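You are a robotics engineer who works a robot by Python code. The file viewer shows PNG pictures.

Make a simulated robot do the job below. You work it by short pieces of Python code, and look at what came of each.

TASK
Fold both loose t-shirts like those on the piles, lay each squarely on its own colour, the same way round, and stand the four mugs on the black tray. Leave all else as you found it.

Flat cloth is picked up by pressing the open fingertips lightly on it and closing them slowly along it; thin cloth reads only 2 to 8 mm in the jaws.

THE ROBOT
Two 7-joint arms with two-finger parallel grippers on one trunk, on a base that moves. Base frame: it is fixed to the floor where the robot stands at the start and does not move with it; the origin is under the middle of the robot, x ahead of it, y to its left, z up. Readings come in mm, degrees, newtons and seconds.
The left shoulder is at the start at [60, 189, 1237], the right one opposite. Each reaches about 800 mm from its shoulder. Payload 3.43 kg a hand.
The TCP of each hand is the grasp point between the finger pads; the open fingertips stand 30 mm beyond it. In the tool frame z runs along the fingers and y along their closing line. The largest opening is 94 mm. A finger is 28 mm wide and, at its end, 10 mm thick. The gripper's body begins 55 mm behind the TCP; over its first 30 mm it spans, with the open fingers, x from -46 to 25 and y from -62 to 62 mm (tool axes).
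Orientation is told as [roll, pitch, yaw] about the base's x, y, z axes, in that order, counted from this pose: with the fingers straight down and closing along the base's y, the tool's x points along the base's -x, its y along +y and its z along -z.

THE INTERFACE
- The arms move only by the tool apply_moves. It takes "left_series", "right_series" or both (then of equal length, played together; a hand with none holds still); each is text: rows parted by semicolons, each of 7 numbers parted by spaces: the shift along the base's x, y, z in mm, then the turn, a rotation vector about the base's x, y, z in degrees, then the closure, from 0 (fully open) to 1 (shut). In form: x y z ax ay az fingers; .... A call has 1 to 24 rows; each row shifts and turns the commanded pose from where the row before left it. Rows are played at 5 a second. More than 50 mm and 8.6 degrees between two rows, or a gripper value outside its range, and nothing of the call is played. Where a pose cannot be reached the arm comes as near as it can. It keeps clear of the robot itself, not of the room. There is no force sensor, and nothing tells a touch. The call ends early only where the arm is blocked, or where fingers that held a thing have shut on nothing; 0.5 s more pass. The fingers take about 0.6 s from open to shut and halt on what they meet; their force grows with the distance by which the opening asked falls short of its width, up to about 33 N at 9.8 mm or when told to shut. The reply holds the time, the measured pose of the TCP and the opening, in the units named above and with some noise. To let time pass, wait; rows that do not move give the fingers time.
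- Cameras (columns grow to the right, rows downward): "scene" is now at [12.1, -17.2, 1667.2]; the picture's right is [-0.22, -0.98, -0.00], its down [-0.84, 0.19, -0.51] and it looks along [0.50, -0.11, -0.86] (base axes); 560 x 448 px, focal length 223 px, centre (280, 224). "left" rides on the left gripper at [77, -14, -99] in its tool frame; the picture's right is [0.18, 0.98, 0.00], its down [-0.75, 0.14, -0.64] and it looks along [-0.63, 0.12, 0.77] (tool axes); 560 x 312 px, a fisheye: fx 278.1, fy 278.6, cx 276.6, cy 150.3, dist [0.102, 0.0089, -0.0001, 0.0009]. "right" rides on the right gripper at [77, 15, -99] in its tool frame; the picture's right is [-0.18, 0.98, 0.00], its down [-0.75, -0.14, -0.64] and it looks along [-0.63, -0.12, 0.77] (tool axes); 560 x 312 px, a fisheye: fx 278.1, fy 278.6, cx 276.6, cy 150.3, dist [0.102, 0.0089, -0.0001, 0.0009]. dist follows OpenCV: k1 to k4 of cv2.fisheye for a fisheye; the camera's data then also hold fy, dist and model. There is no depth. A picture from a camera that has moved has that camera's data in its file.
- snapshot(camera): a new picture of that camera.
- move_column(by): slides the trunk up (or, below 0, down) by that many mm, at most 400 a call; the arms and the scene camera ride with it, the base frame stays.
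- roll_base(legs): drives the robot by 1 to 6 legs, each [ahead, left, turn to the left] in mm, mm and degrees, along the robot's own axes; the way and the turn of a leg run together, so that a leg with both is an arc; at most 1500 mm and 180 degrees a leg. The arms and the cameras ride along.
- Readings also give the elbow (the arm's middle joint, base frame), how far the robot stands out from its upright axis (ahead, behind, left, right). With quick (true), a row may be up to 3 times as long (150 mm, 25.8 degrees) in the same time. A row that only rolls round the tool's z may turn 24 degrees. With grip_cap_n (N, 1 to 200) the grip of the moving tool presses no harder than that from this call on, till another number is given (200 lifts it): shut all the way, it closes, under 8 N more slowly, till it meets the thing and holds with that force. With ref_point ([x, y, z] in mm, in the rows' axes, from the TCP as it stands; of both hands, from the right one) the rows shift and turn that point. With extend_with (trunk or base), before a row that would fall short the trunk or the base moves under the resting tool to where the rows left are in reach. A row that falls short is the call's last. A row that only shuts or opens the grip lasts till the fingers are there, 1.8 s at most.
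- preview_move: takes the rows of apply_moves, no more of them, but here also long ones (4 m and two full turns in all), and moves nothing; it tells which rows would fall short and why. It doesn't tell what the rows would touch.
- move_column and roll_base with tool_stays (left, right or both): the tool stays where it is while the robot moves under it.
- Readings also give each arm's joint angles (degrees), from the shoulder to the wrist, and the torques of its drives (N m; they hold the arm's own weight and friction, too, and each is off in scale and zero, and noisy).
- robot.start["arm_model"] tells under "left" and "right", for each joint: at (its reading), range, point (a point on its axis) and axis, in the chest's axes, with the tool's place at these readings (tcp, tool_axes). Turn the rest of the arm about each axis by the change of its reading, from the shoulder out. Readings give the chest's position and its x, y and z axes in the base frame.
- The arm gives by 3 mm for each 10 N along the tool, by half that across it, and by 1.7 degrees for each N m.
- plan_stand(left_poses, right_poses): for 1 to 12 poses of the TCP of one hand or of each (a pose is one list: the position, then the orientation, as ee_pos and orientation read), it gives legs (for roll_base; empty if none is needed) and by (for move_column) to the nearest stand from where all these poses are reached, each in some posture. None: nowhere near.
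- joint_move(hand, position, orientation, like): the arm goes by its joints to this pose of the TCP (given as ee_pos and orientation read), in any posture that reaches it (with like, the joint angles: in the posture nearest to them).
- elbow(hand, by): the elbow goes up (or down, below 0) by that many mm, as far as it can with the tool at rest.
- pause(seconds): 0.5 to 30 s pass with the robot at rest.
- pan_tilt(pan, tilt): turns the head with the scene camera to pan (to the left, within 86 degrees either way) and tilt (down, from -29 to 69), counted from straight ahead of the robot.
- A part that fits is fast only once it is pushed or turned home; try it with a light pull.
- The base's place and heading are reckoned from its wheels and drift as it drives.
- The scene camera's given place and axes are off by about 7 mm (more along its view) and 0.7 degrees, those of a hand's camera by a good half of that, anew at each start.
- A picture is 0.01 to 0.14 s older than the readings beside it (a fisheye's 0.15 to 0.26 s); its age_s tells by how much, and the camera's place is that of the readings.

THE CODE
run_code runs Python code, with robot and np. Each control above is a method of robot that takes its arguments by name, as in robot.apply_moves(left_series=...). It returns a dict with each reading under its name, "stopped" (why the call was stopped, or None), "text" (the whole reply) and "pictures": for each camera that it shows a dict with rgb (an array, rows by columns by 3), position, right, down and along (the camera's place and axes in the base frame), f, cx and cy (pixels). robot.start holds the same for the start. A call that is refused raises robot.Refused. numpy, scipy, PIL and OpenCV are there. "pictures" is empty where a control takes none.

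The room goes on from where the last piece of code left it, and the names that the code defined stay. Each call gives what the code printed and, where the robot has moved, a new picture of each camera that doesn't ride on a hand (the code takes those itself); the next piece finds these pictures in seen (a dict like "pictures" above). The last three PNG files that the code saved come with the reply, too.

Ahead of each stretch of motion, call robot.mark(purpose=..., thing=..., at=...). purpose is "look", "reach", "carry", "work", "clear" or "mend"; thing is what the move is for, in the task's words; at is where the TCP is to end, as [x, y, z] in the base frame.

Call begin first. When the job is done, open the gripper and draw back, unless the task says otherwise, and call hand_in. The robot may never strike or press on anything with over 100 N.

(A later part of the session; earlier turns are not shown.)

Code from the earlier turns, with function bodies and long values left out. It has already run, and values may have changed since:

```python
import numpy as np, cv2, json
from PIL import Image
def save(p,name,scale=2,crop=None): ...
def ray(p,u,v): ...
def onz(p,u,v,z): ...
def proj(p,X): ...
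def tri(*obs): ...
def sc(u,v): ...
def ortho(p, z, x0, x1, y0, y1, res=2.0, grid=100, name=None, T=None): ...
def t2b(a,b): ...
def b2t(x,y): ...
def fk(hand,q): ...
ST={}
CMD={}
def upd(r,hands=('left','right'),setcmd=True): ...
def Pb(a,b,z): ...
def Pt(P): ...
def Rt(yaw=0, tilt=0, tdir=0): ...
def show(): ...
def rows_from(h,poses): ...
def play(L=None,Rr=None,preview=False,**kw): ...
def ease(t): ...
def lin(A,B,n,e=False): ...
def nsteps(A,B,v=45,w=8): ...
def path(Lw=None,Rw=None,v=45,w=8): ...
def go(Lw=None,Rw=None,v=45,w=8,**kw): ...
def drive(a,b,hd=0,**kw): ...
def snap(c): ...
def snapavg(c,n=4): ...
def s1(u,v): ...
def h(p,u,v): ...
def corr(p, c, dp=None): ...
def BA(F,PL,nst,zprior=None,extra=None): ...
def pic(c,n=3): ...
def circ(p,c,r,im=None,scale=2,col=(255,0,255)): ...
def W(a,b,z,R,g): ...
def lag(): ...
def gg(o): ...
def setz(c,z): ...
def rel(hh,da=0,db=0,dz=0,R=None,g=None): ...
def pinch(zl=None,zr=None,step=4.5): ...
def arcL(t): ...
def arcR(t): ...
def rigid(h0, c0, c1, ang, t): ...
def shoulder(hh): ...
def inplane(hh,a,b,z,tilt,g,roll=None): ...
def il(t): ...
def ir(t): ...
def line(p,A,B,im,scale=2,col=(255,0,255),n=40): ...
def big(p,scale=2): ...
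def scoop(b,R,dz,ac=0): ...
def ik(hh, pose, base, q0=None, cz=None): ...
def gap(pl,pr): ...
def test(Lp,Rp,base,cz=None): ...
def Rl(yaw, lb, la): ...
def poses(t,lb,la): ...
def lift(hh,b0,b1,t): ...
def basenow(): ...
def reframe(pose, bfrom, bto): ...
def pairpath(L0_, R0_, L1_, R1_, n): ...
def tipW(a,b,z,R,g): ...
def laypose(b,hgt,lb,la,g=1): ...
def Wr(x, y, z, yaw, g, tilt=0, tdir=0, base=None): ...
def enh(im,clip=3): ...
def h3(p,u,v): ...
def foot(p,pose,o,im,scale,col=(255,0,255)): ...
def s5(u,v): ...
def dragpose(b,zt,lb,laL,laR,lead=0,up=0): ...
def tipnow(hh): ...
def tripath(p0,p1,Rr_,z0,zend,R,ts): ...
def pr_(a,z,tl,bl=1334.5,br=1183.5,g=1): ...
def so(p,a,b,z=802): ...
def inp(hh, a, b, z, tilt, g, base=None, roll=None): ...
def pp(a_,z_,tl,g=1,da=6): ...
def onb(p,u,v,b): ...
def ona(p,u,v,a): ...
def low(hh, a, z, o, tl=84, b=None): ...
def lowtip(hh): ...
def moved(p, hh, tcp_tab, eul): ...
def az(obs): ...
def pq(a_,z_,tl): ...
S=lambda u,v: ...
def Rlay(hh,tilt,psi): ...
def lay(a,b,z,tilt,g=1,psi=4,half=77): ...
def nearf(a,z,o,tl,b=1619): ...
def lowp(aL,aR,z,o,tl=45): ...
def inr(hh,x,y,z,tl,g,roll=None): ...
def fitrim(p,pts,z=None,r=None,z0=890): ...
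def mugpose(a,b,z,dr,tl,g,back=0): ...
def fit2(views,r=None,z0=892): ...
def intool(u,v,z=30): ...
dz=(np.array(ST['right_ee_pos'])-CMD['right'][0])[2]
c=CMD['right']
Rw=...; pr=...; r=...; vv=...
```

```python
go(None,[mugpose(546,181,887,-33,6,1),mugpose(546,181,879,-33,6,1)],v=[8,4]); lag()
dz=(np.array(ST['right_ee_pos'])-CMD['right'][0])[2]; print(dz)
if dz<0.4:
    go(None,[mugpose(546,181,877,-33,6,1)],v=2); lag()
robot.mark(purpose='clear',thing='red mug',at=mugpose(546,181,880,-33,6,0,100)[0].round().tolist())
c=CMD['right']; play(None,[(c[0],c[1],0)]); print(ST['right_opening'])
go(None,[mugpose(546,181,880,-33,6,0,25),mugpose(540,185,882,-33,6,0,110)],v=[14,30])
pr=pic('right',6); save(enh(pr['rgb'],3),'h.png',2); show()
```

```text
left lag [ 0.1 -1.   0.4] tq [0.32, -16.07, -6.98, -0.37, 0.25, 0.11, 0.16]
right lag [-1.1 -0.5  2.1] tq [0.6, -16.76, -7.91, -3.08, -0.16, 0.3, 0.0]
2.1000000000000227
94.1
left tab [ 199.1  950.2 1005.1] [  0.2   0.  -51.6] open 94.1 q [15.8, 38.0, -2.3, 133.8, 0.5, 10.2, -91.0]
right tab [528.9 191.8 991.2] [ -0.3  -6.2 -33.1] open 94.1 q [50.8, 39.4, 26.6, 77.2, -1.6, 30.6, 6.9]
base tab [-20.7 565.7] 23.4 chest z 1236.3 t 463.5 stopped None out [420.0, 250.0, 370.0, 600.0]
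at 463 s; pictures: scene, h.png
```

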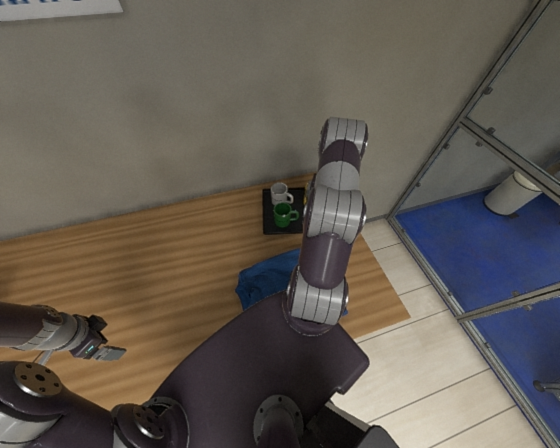

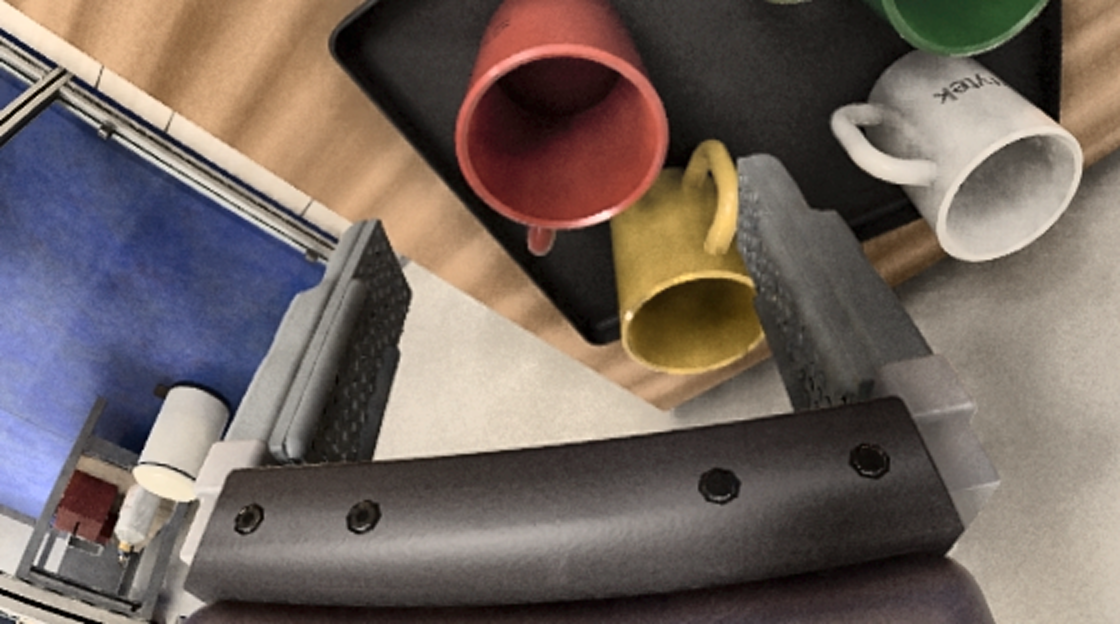

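```python
ps=pic('scene',6)
print([Pt(onz(ps,u,v,20)).round().tolist() for u,v in[(390,218),(460,320),(530,420)]])
fb=max(Pt(onz(ps,u,v,20))[1] for u,v in[(390,218),(460,320),(530,420)])
if fb<-250:
    robot.mark(purpose='clear',thing='table',at=Pb(170,110,991).round().tolist())
    r=drive(-330,550,18); show()
    ps=pic('scene',20); PS_L=ps; save(ps,'s.png',2)
    im=ortho(ps,865,30,450,180,680,0.5,20,None,T=t2b); Image.fromarray(enh(im,3)).save('o.png')
    pl=pic('left',6); pr=pic('right',6)
    Image.fromarray(np.vstack([enh(big(pl),2),enh(big(pr),2)])).save('h.png')
```

```text
[[866.0, -767.0, 20.0], [-36.0, -777.0, 20.0], [-584.0, -790.0, 20.0]]
left tab [ -74.9  917.3 1005.4] [  0.2  -0.1 -56.8] open 94.1 q [15.8, 38.0, -2.2, 133.9, 0.6, 10.1, -91.1]
right tab [184.1 131.4 991.7] [ -0.2  -6.2 -38.4] open 94.1 q [50.8, 39.5, 26.6, 77.1, -1.6, 30.7, 6.8]
base tab [-329.6  550.9] 17.9 chest z 1236.4 t 466.0 stopped None out [420.0, 260.0, 370.0, 600.0]
at 466 s; pictures: scene, s.png, o.png, h.png
```

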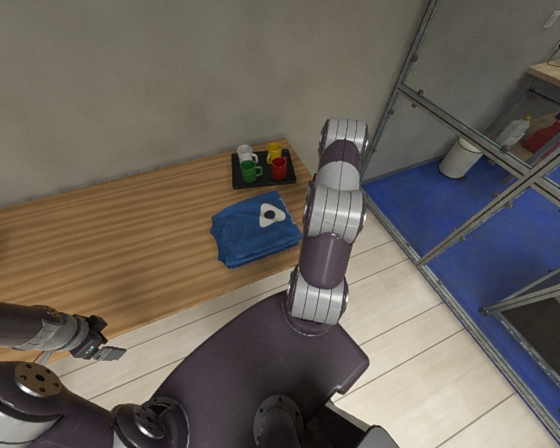

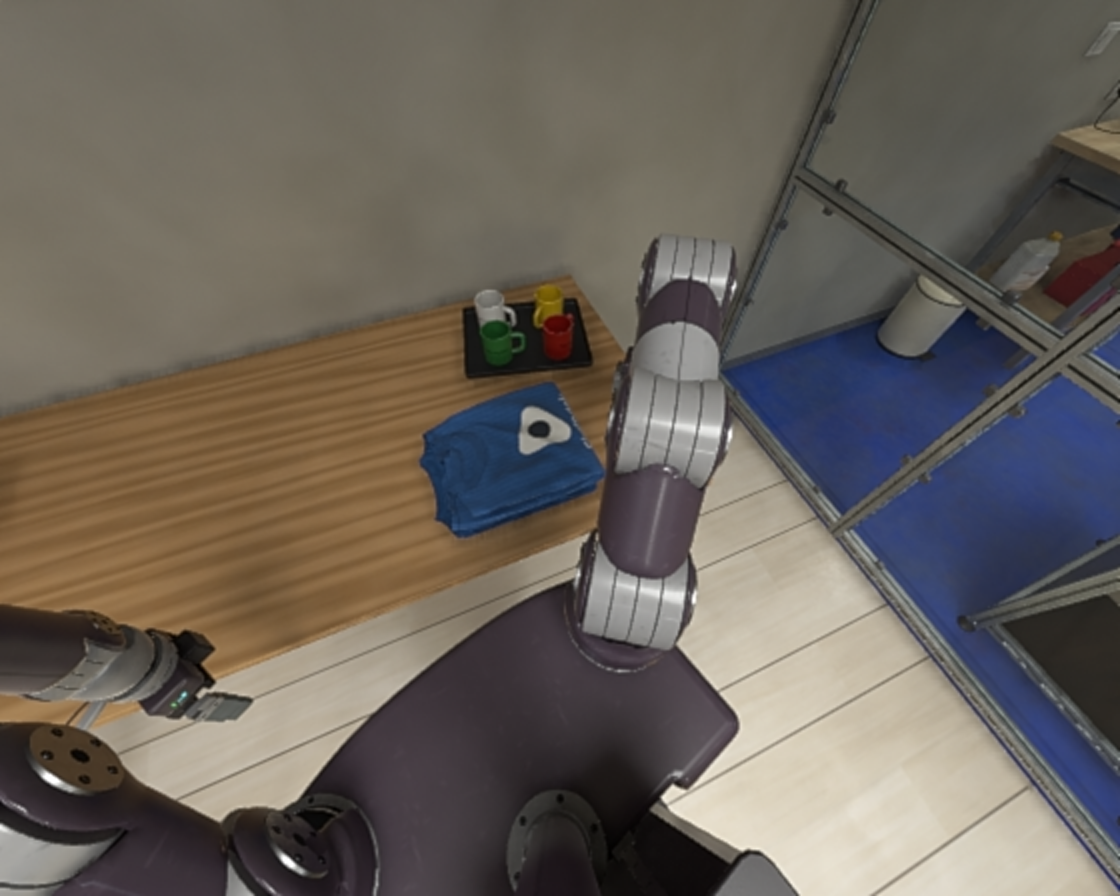

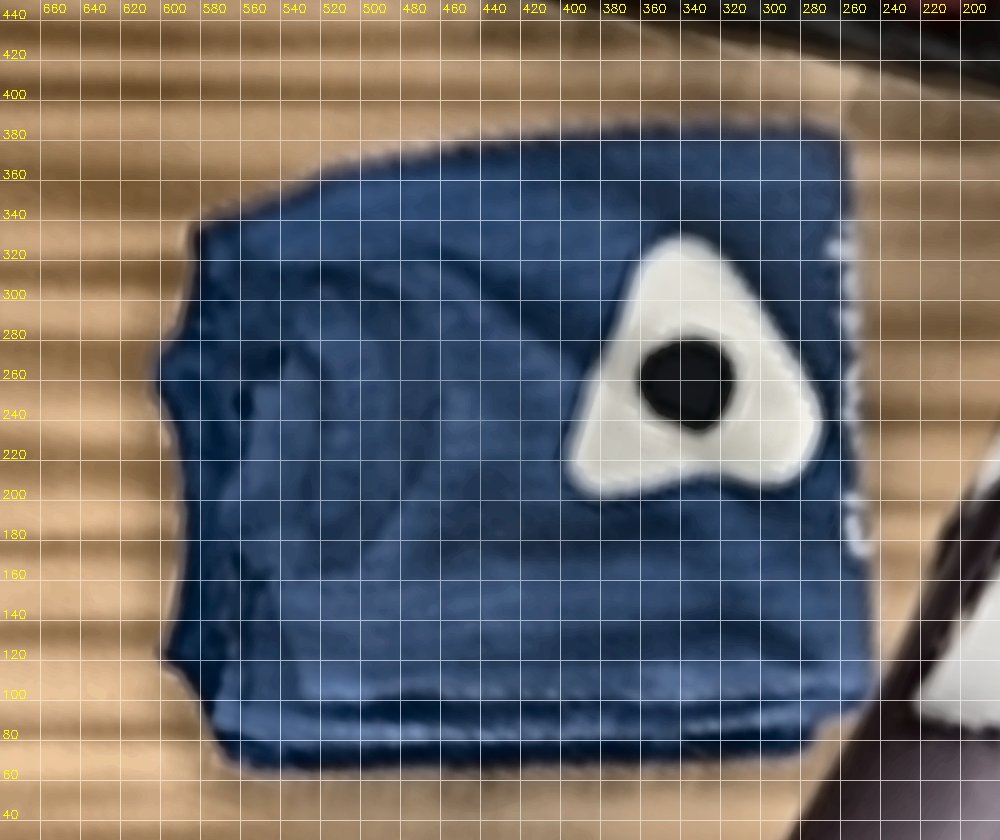

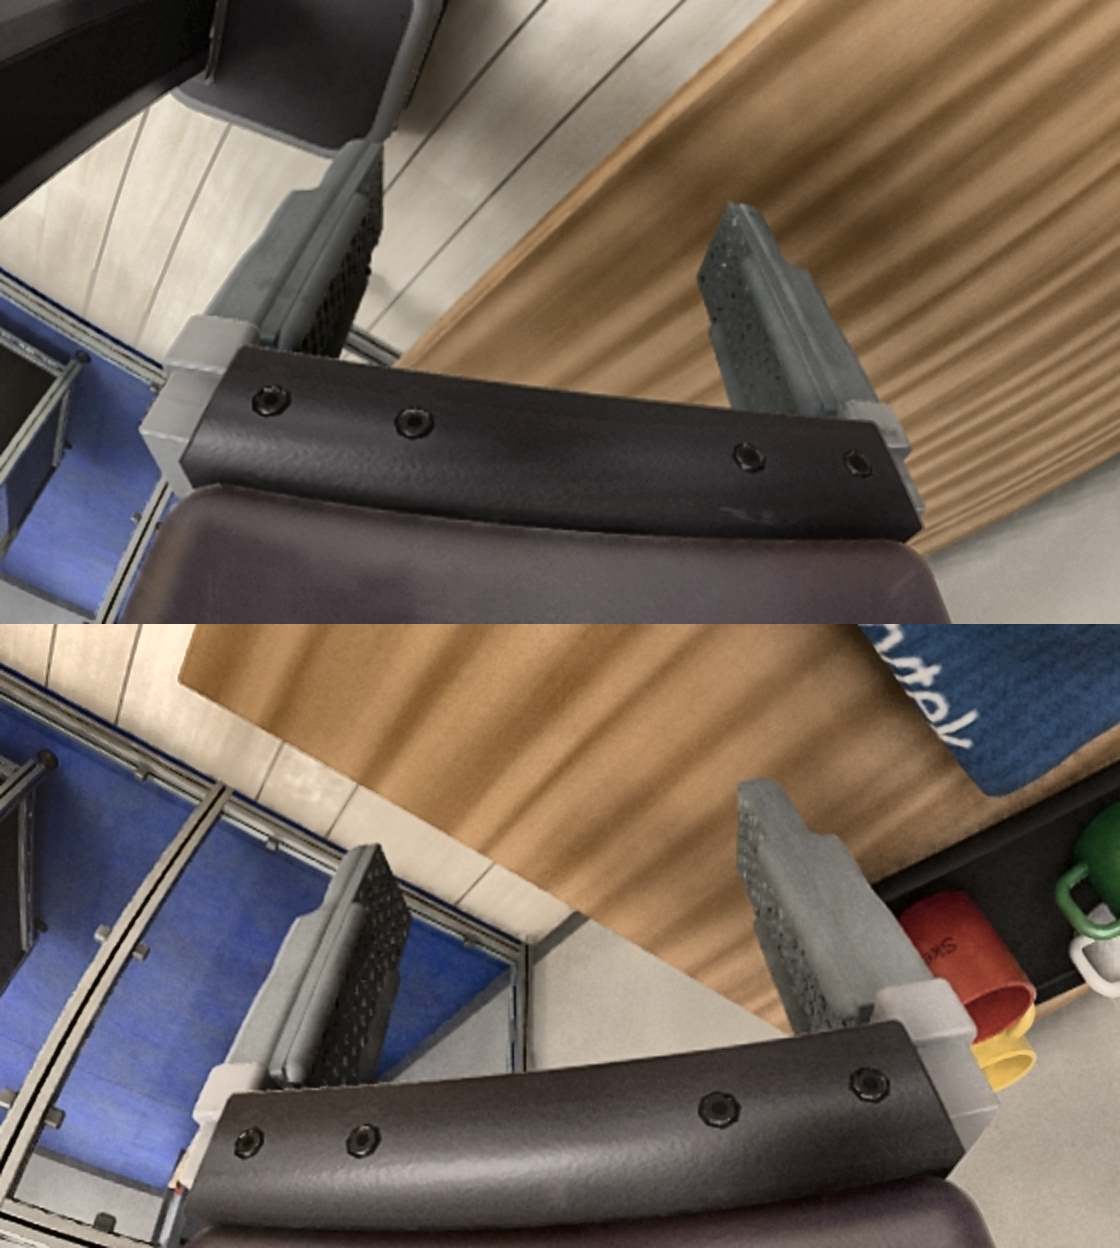

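```python
ps=pic('scene',40)
g=ps['rgb'][185:275,200:310].astype(np.float32)
g=np.clip(g*1.7,0,255).astype(np.uint8)
g=cv2.resize(g,None,fx=10,fy=10,interpolation=cv2.INTER_LANCZOS4)
Image.fromarray(enh(g,4)).save('s.png')
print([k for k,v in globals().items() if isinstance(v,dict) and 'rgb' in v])
```

```text
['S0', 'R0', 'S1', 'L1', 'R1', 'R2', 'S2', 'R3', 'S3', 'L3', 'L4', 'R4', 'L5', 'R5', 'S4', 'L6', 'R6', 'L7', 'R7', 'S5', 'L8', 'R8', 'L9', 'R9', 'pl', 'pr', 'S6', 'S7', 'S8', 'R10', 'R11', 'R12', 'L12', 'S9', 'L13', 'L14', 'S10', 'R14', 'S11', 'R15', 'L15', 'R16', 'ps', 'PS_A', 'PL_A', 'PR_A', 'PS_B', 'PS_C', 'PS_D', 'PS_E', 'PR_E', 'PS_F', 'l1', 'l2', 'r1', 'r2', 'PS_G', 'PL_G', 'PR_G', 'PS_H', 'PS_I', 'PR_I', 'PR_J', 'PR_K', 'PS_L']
at 466 s; pictures: s.png
```

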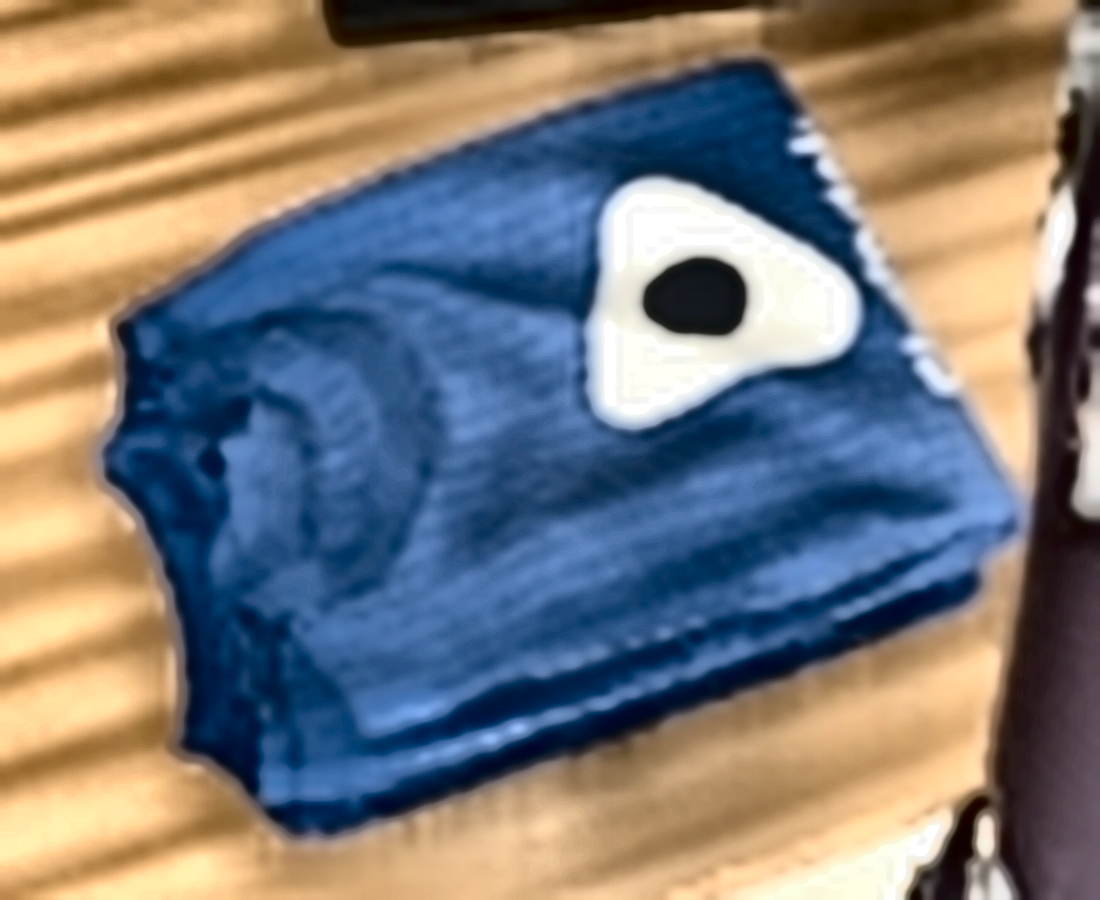

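```python
for bF in [(-100,800,-40),(-120,780,-35),(-85,830,-45)]:
    for b_,z_ in [(520,985),(495,890),(550,885)]:
        test(W(325,b_,z_,Rt(-90),0.7),W(135,b_,z_,Rt(-90),0.7),bF)
bF=(-100,800,-40); bN=basenow()
Lp=reframe(W(325,515,985,Rt(-90),gg(30)),bF,bN); Rp=reframe(W(135,515,985,Rt(-90),gg(30)),bF,bN)
Lw=[Wr(430,170,995,-60,gg(60)),Lp]; Rw=[Wr(400,-330,995,-52,gg(60)),Rp]
r=go(Lw,Rw,v=48,preview=True)
```

```text
(-100, 800, -40) None L 0 [-16.0, 43.0, 26.0, 73.0, -0.0, 39.0, -34.0] x [504.  61.] R 0 [-23.0, 21.0, 38.0, 103.0, 0.0, 18.0, 73.0] gap 178
(-100, 800, -40) None L 0 [-18.0, 61.0, 24.0, 60.0, -0.0, 35.0, -32.0] x [520.  42.] R 0 [-19.0, 37.0, 43.0, 91.0, 1.0, 9.0, 68.0] gap 174
(-100, 800, -40) None L 0 [-14.0, 53.0, 31.0, 70.0, -0.0, 26.0, -36.0] x [485.  84.] R 0 [-28.0, 36.0, 45.0, 93.0, 1.0, 6.0, 77.0] gap 167
(-120, 780, -35) None L 0 [-18.0, 45.0, 25.0, 70.0, -0.0, 41.0, -37.0] x [512.  45.] R 0 [-22.0, 21.0, 38.0, 104.0, 0.0, 17.0, 77.0] gap 174
(-120, 780, -35) None L 0 [-19.0, 63.0, 22.0, 57.0, -0.0, 38.0, -35.0] x [526.  24.] R 0 [-18.0, 37.0, 43.0, 92.0, 1.0, 8.0, 73.0] gap 167
(-120, 780, -35) None L 0 [-15.0, 55.0, 29.0, 67.0, -0.0, 29.0, -39.0] x [495.  69.] R 0 [-28.0, 36.0, 45.0, 93.0, 1.0, 6.0, 82.0] gap 160
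(-85, 830, -45) None L 0 [-15.0, 43.0, 26.0, 73.0, -0.0, 39.0, -30.0] x [508.  73.] R 0 [-22.0, 23.0, 37.0, 101.0, 0.0, 20.0, 67.0] gap 180
(-85, 830, -45) None L 0 [-16.0, 61.0, 24.0, 60.0, -0.0, 36.0, -29.0] x [525.  56.] R 0 [-18.0, 39.0, 41.0, 88.0, 0.0, 11.0, 63.0] gap 180
(-85, 830, -45) None L 0 [-13.0, 53.0, 31.0, 70.0, -0.0, 26.0, -32.0] x [486.  94.] R 0 [-27.0, 38.0, 44.0, 91.0, 1.0, 8.0, 71.0] gap 176
every row is in reach
at 466 s; pictures: scene
```

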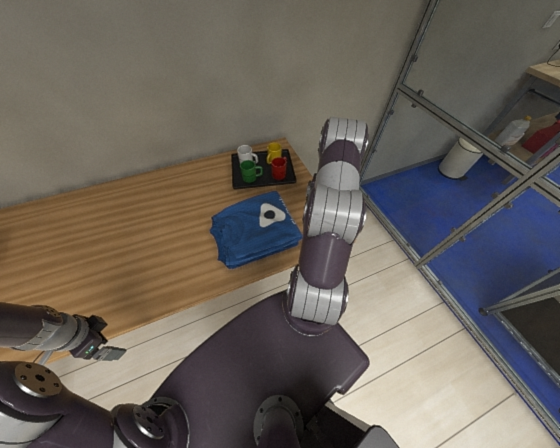

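```python
robot.mark(purpose='mend',thing='blue t-shirt, reach its shoulders',at=Pb(135,500,890).round().tolist())
go(Lw,Rw,v=48,grip_cap_n=200)
r=drive(-100,800,-40); print(r['stopped'])
r=robot.pan_tilt(pan=0,tilt=58); upd(r); show()
pl=pic('left',10); pr=pic('right',10); ps=pic('scene',20); PS_M=ps; PL_M=pl; PR_M=pr
def br(im,k=1.6): return enh(np.clip(im.astype(np.float32)*k,0,255).astype(np.uint8),3)
Image.fromarray(np.vstack([br(big(pl)),br(big(pr))])).save('h.png')
i1=ortho(pl,865,50,430,380,660,0.55,20,None,T=t2b); i2=ortho(pr,868,50,430,380,660,0.55,20,None,T=t2b)
Image.fromarray(np.hstack([br(i1),br(i2)])).save('o.png')
save(br(ps['rgb'],1.3),'s.png',5,crop=(170,150,390,340))
```

```text
None
left tab [323.3 514.8 984.1] [  0.2   0.2 -91.2] open 29.9 q [-16.8, 59.2, -8.8, 94.9, -0.6, 34.8, -33.0]
right tab [132.7 517.8 984.9] [ -0.2   0.2 -91.1] open 29.9 q [-22.2, 20.0, 38.8, 103.7, 0.4, 17.7, 72.0]
base tab [-92.4 805.8] -40.7 chest z 1236.4 t 473.6 stopped None out [560.0, 260.0, 270.0, 280.0]
at 474 s; pictures: scene, h.png, o.png, s.png
```

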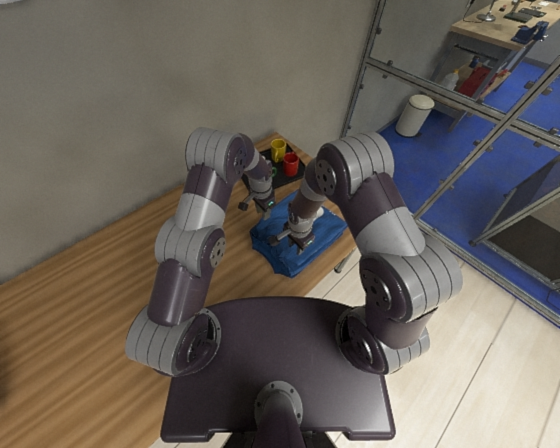

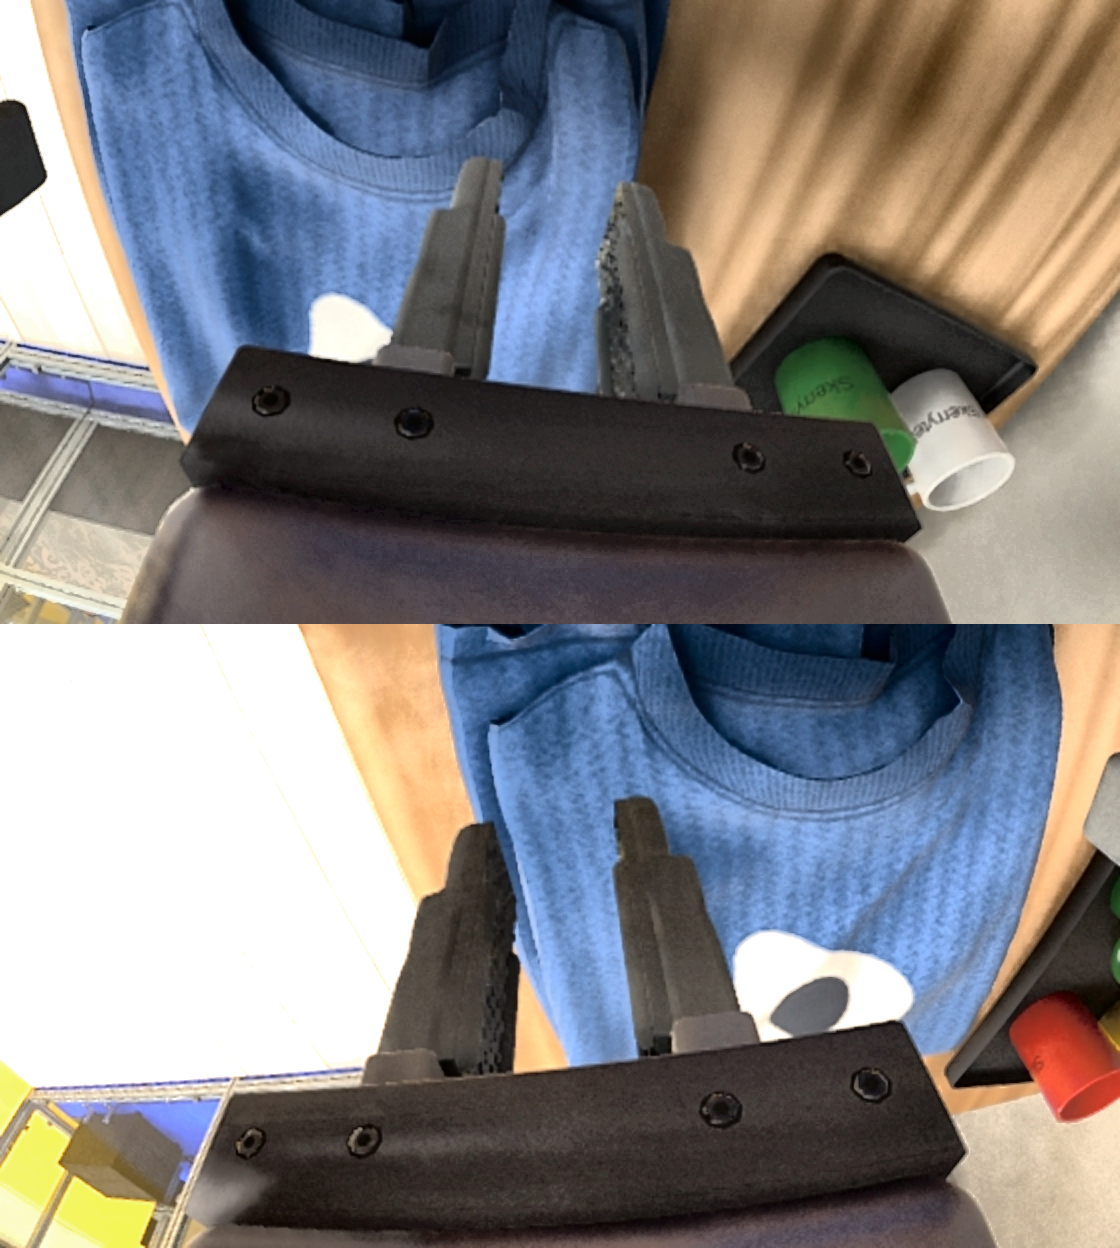

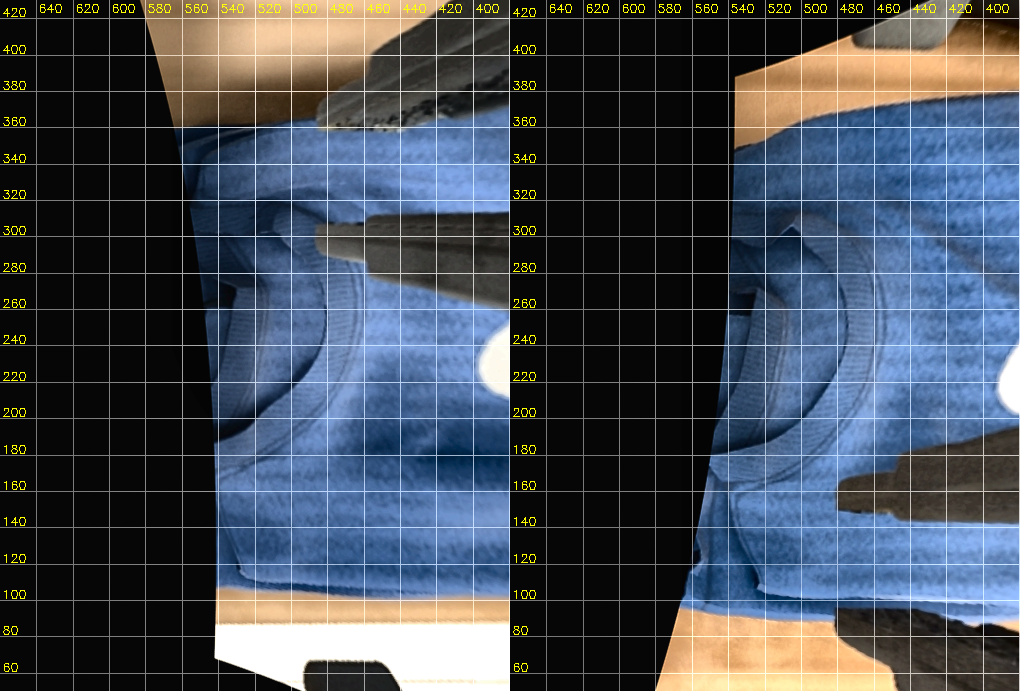

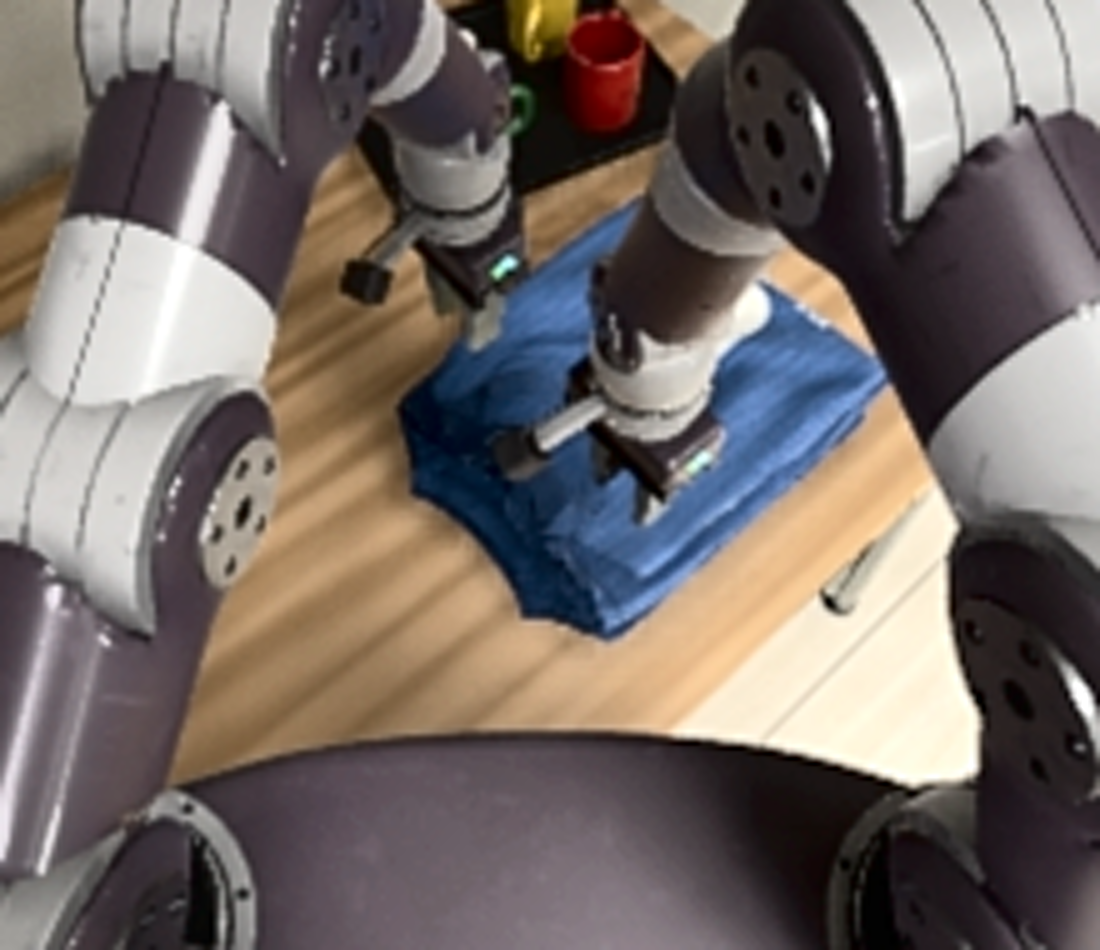

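```python
for nm,a_,b_ in [('near corner',(84,34),(493,724)),('near neck seam',(190,12),(628,665)),('front rib kink',(503,109),(960,703)),('back rib kink',(430,82),(888,687)),('logo tip',(325,294),(775,931)),('neck bottom',(400,157),(830,778))]:
    X,e=tri(h(pl,*a_),h(pr,b_[0],b_[1]-624)); print(nm,Pt(X).round(1),e)
for nm,a_,b_ in [('hem near corner',(444,657),(598,612)),]:
    X,e=tri(h(pr,a_[0],a_[1]-624),(ps,170+b_[0]/5-0.4,150+b_[1]/5-0.4)); print(nm,Pt(X).round(1),e)
im=ortho(ps,850,30,450,180,680,0.5,20,None,T=t2b); Image.fromarray(br(im,1.4)).save('o.png')
```

```text
near corner [105.4 521.7 855.5] [1.6, 1.6]
near neck seam [164.6 534.  855.2] [0.4, 0.4]
front rib kink [304.1 508.1 869.6] [3.0, 3.0]
back rib kink [272.8 513.9 862. ] [1.7, 1.7]
logo tip [222.7 396.2 869.3] [3.1, 3.1]
neck bottom [256.8 466.1 843. ] [3.6, 3.6]
hem near corner [ 99.5 565.2 871.4] [10.3, 10.3]
at 474 s; pictures: o.png
```

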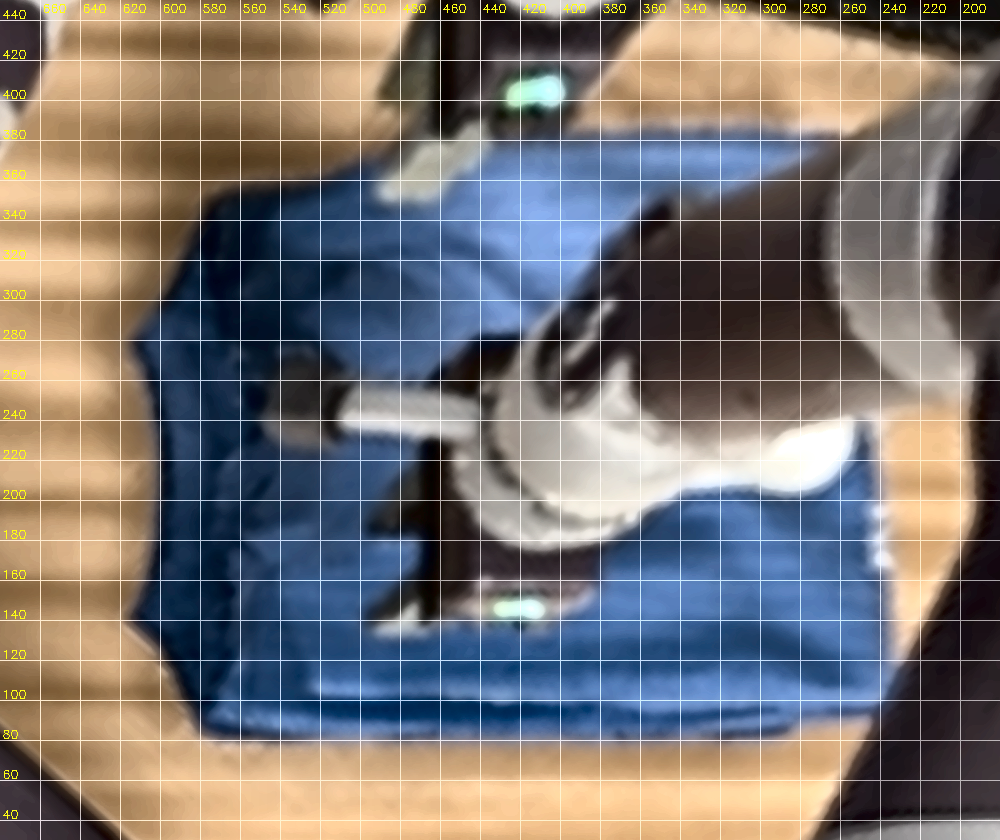

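```python
robot.mark(purpose='mend',thing='blue t-shirt, draw the shoulders out over the hem',at=Pb(133,546,877).round().tolist())
RB=Rt(-91)
go([W(331,520,900,RB,gg(14)),W(332,520,876,RB,gg(14))],[W(134,500,902,RB,gg(20)),W(134,500,877,RB,gg(20))],v=[35,8]); lag()
pl0=pic('left',5); pr0=pic('right',5)
go([W(337,533,875,RB,gg(14))],[W(133,520,876,RB,gg(20))],v=7); lag()
pl=pic('left',5); pr=pic('right',5); ps=pic('scene',14)
Image.fromarray(np.vstack([np.hstack([br(pl0['rgb']),br(pl['rgb'])]),np.hstack([br(pr0['rgb']),br(pr['rgb'])])])).save('h.png')
im=ortho(ps,850,30,450,180,680,0.5,20,None,T=t2b); Image.fromarray(br(im,1.4)).save('o.png')
```

```text
left lag [-0.4  0.2  3. ] tq [1.28, -19.49, -7.92, -0.8, 0.26, 0.19, 0.12]
right lag [-0.7  0.2  3.5] tq [0.1, -10.09, -5.37, -1.4, -0.12, 0.01, 0.06]
left lag [-0.3 -2.2  3.3] tq [1.89, -18.63, -6.87, 0.1, -0.21, 0.56, 0.16]
right lag [ 1.2 -3.2  3.9] tq [-2.41, -8.91, -3.16, 0.71, 0.22, 0.56, 0.08]
at 477 s; pictures: scene, h.png, o.png
```

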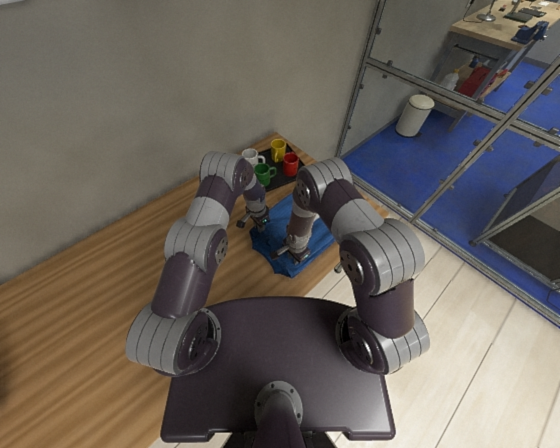

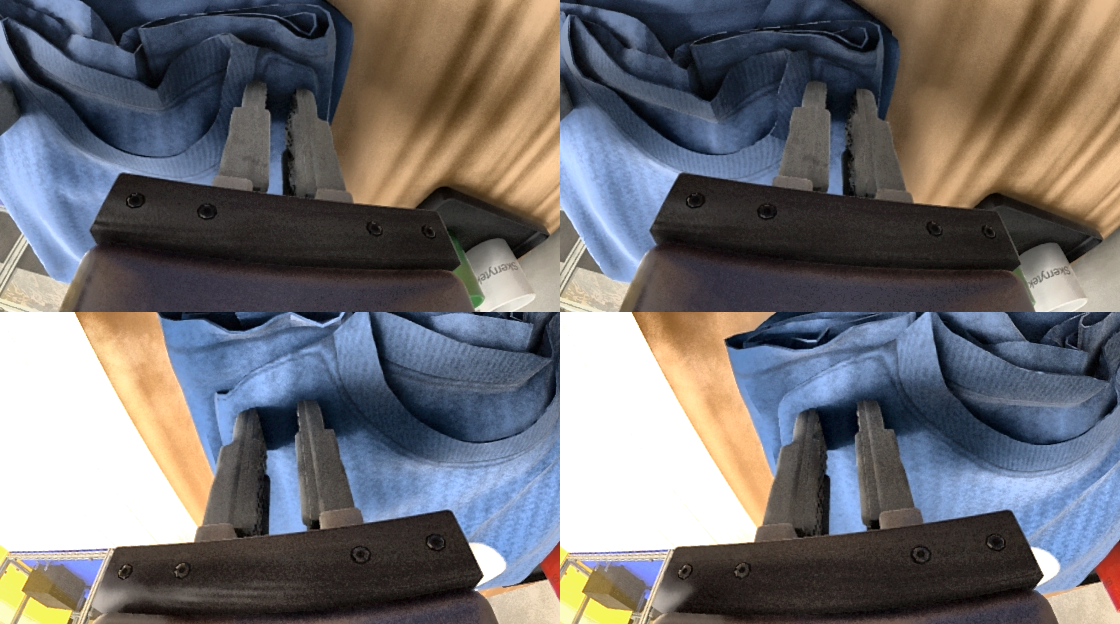

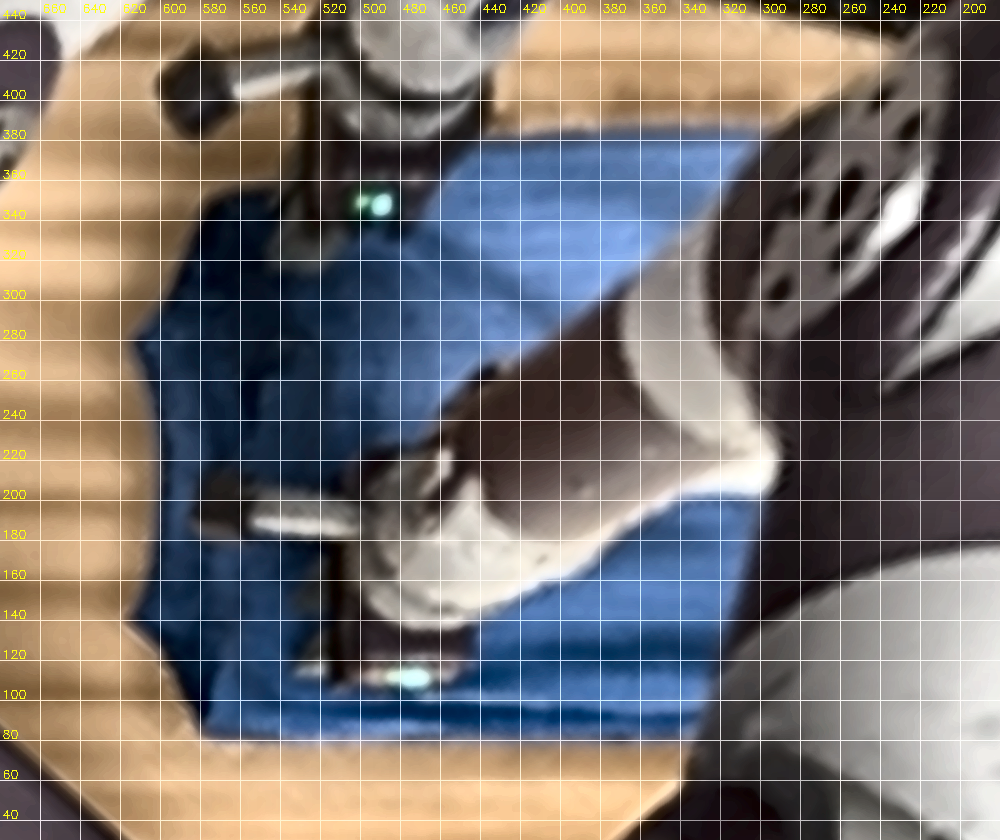

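```python
go([W(339,539,876,RB,gg(14)),W(343,550,875.5,RB,gg(14))],[W(132,531,877,RB,gg(20)),W(131,549,876.5,RB,gg(20))],v=7); lag()
pl=pic('left',5); pr=pic('right',5); ps=pic('scene',14)
Image.fromarray(np.vstack([br(big(pl)),br(big(pr))])).save('h.png')
im=ortho(ps,850,30,450,180,680,0.5,20,None,T=t2b); Image.fromarray(br(im,1.4)).save('o.png')
```

```text
left lag [-0.  -1.7  2.1] tq [2.01, -19.72, -7.21, 0.08, -0.09, 0.44, 0.11]
right lag [ 0.4 -1.8  3.1] tq [-1.93, -9.41, -3.73, 0.21, 0.11, 0.52, 0.13]
at 478 s; pictures: scene, h.png, o.png
```

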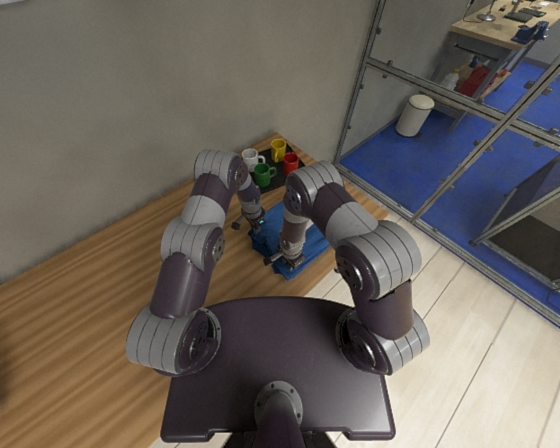

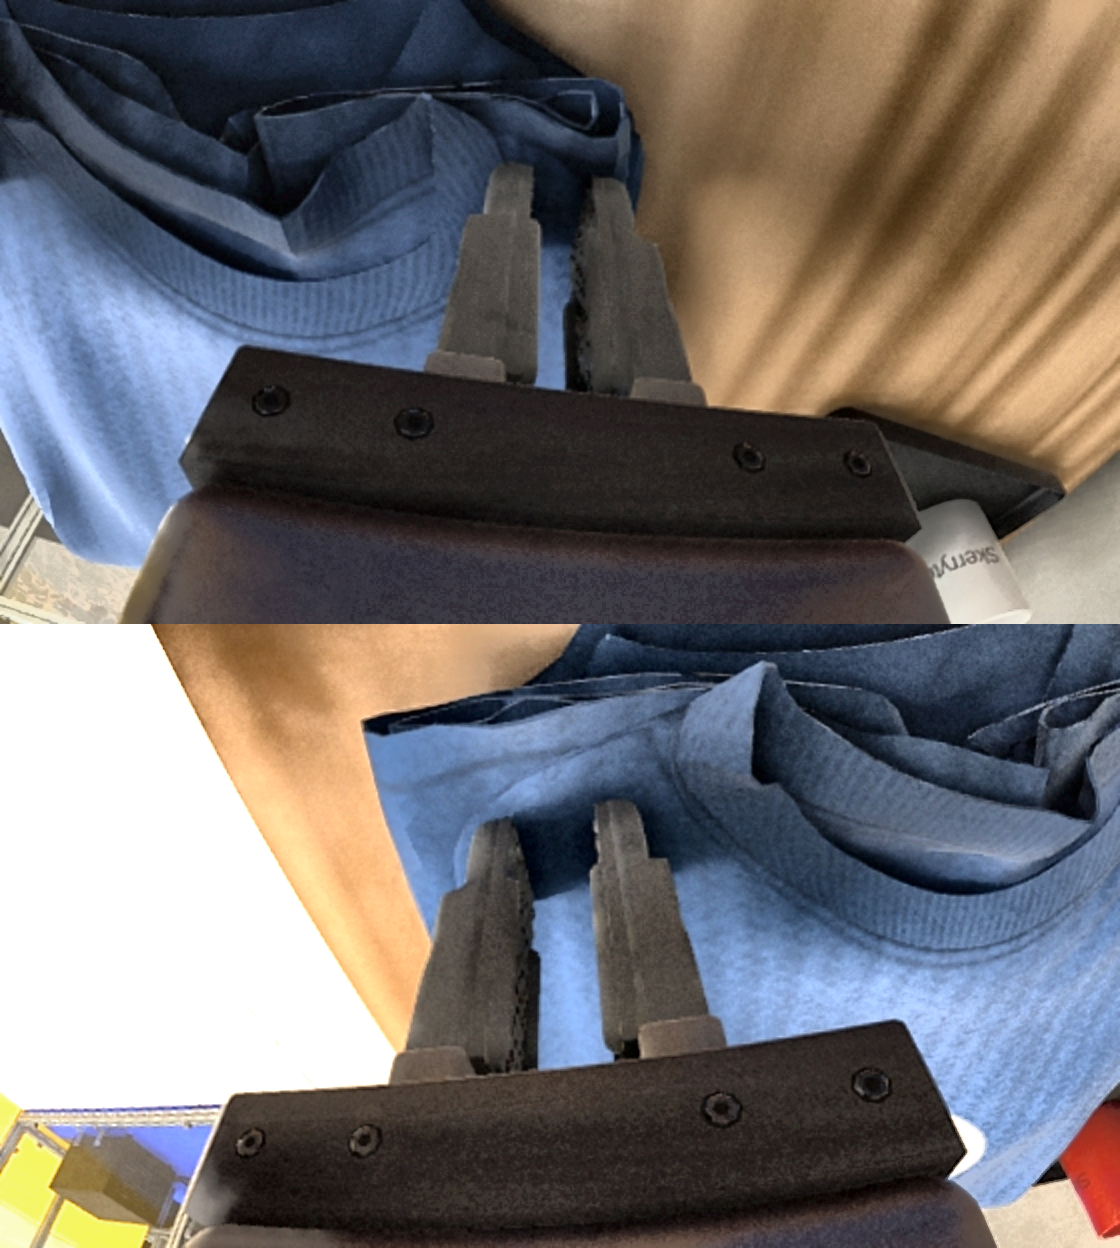

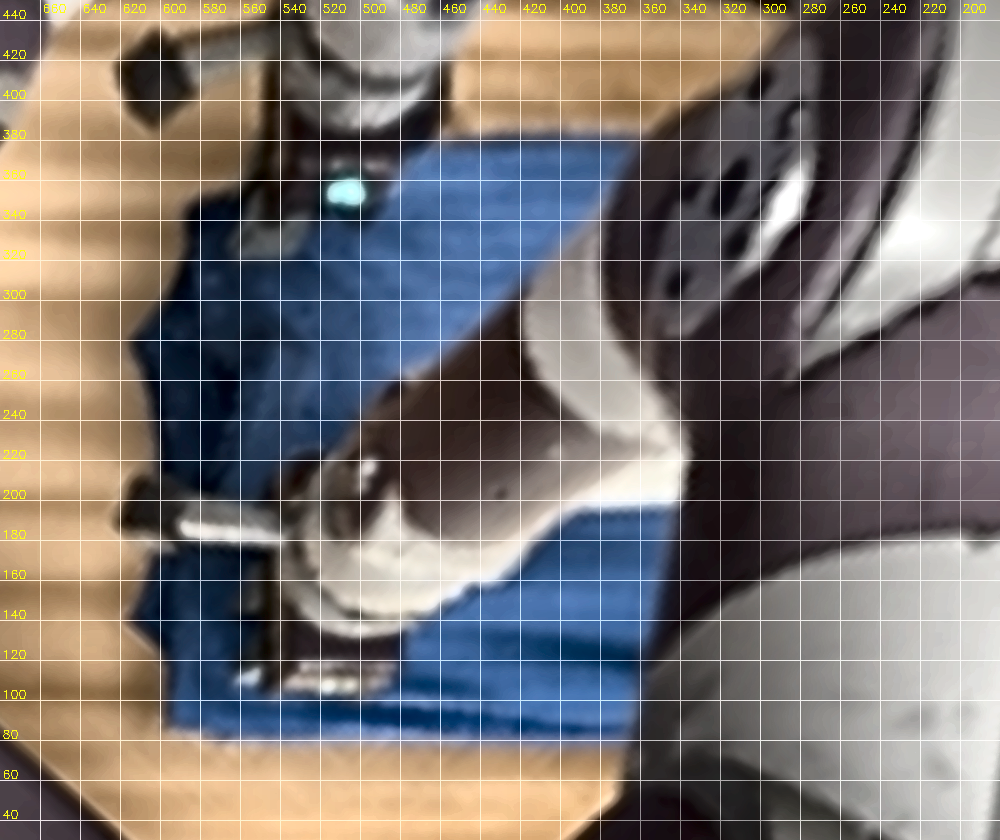

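```python
robot.mark(purpose='clear',thing='blue t-shirt',at=Wr(340,-290,1030,0,0)[0].round().tolist())
Lw=[rel('left',0,0,14),rel('left',0,10,80,g=gg(50)),Wr(380,290,1030,-60,0)]
Rw=[rel('right',0,0,14),rel('right',0,5,80,g=gg(50)),Wr(310,-330,1030,-60,0)]
r=go(Lw,Rw,v=[10,35,45],preview=True)
if 'every row' in r['text']:
    go(Lw[:2],Rw[:2],v=[10,35])
    pl=pic('left',6); pr=pic('right',6)
    Image.fromarray(np.vstack([br(big(pl)),br(big(pr))])).save('h.png')
    go(Lw[2:],Rw[2:],v=45); show()
    ps=pic('scene',24); PS_N=ps
    im=ortho(ps,860,30,450,180,680,0.5,20,None,T=t2b); Image.fromarray(br(im,1.4)).save('o.png')
    save(br(ps['rgb'],1.2),'s.png',6,crop=(215,125,385,300))
```

```text
every row is in reach
left tab [ 383.9  777.2 1030.2] [-1.000e-01  0.000e+00 -1.006e+02] open 94.1 q [18.3, 33.6, 2.0, 124.0, 0.3, 20.3, -78.2]
right tab [ -72.3  353.2 1030.5] [   0.2    0.  -100.8] open 94.1 q [28.6, 8.7, 37.2, 114.5, 0.7, 19.5, 30.5]
base tab [-92.3 805.8] -40.7 chest z 1236.3 t 482.8 stopped None out [440.0, 260.0, 380.0, 370.0]
at 483 s; pictures: scene, h.png, o.png, s.png
```

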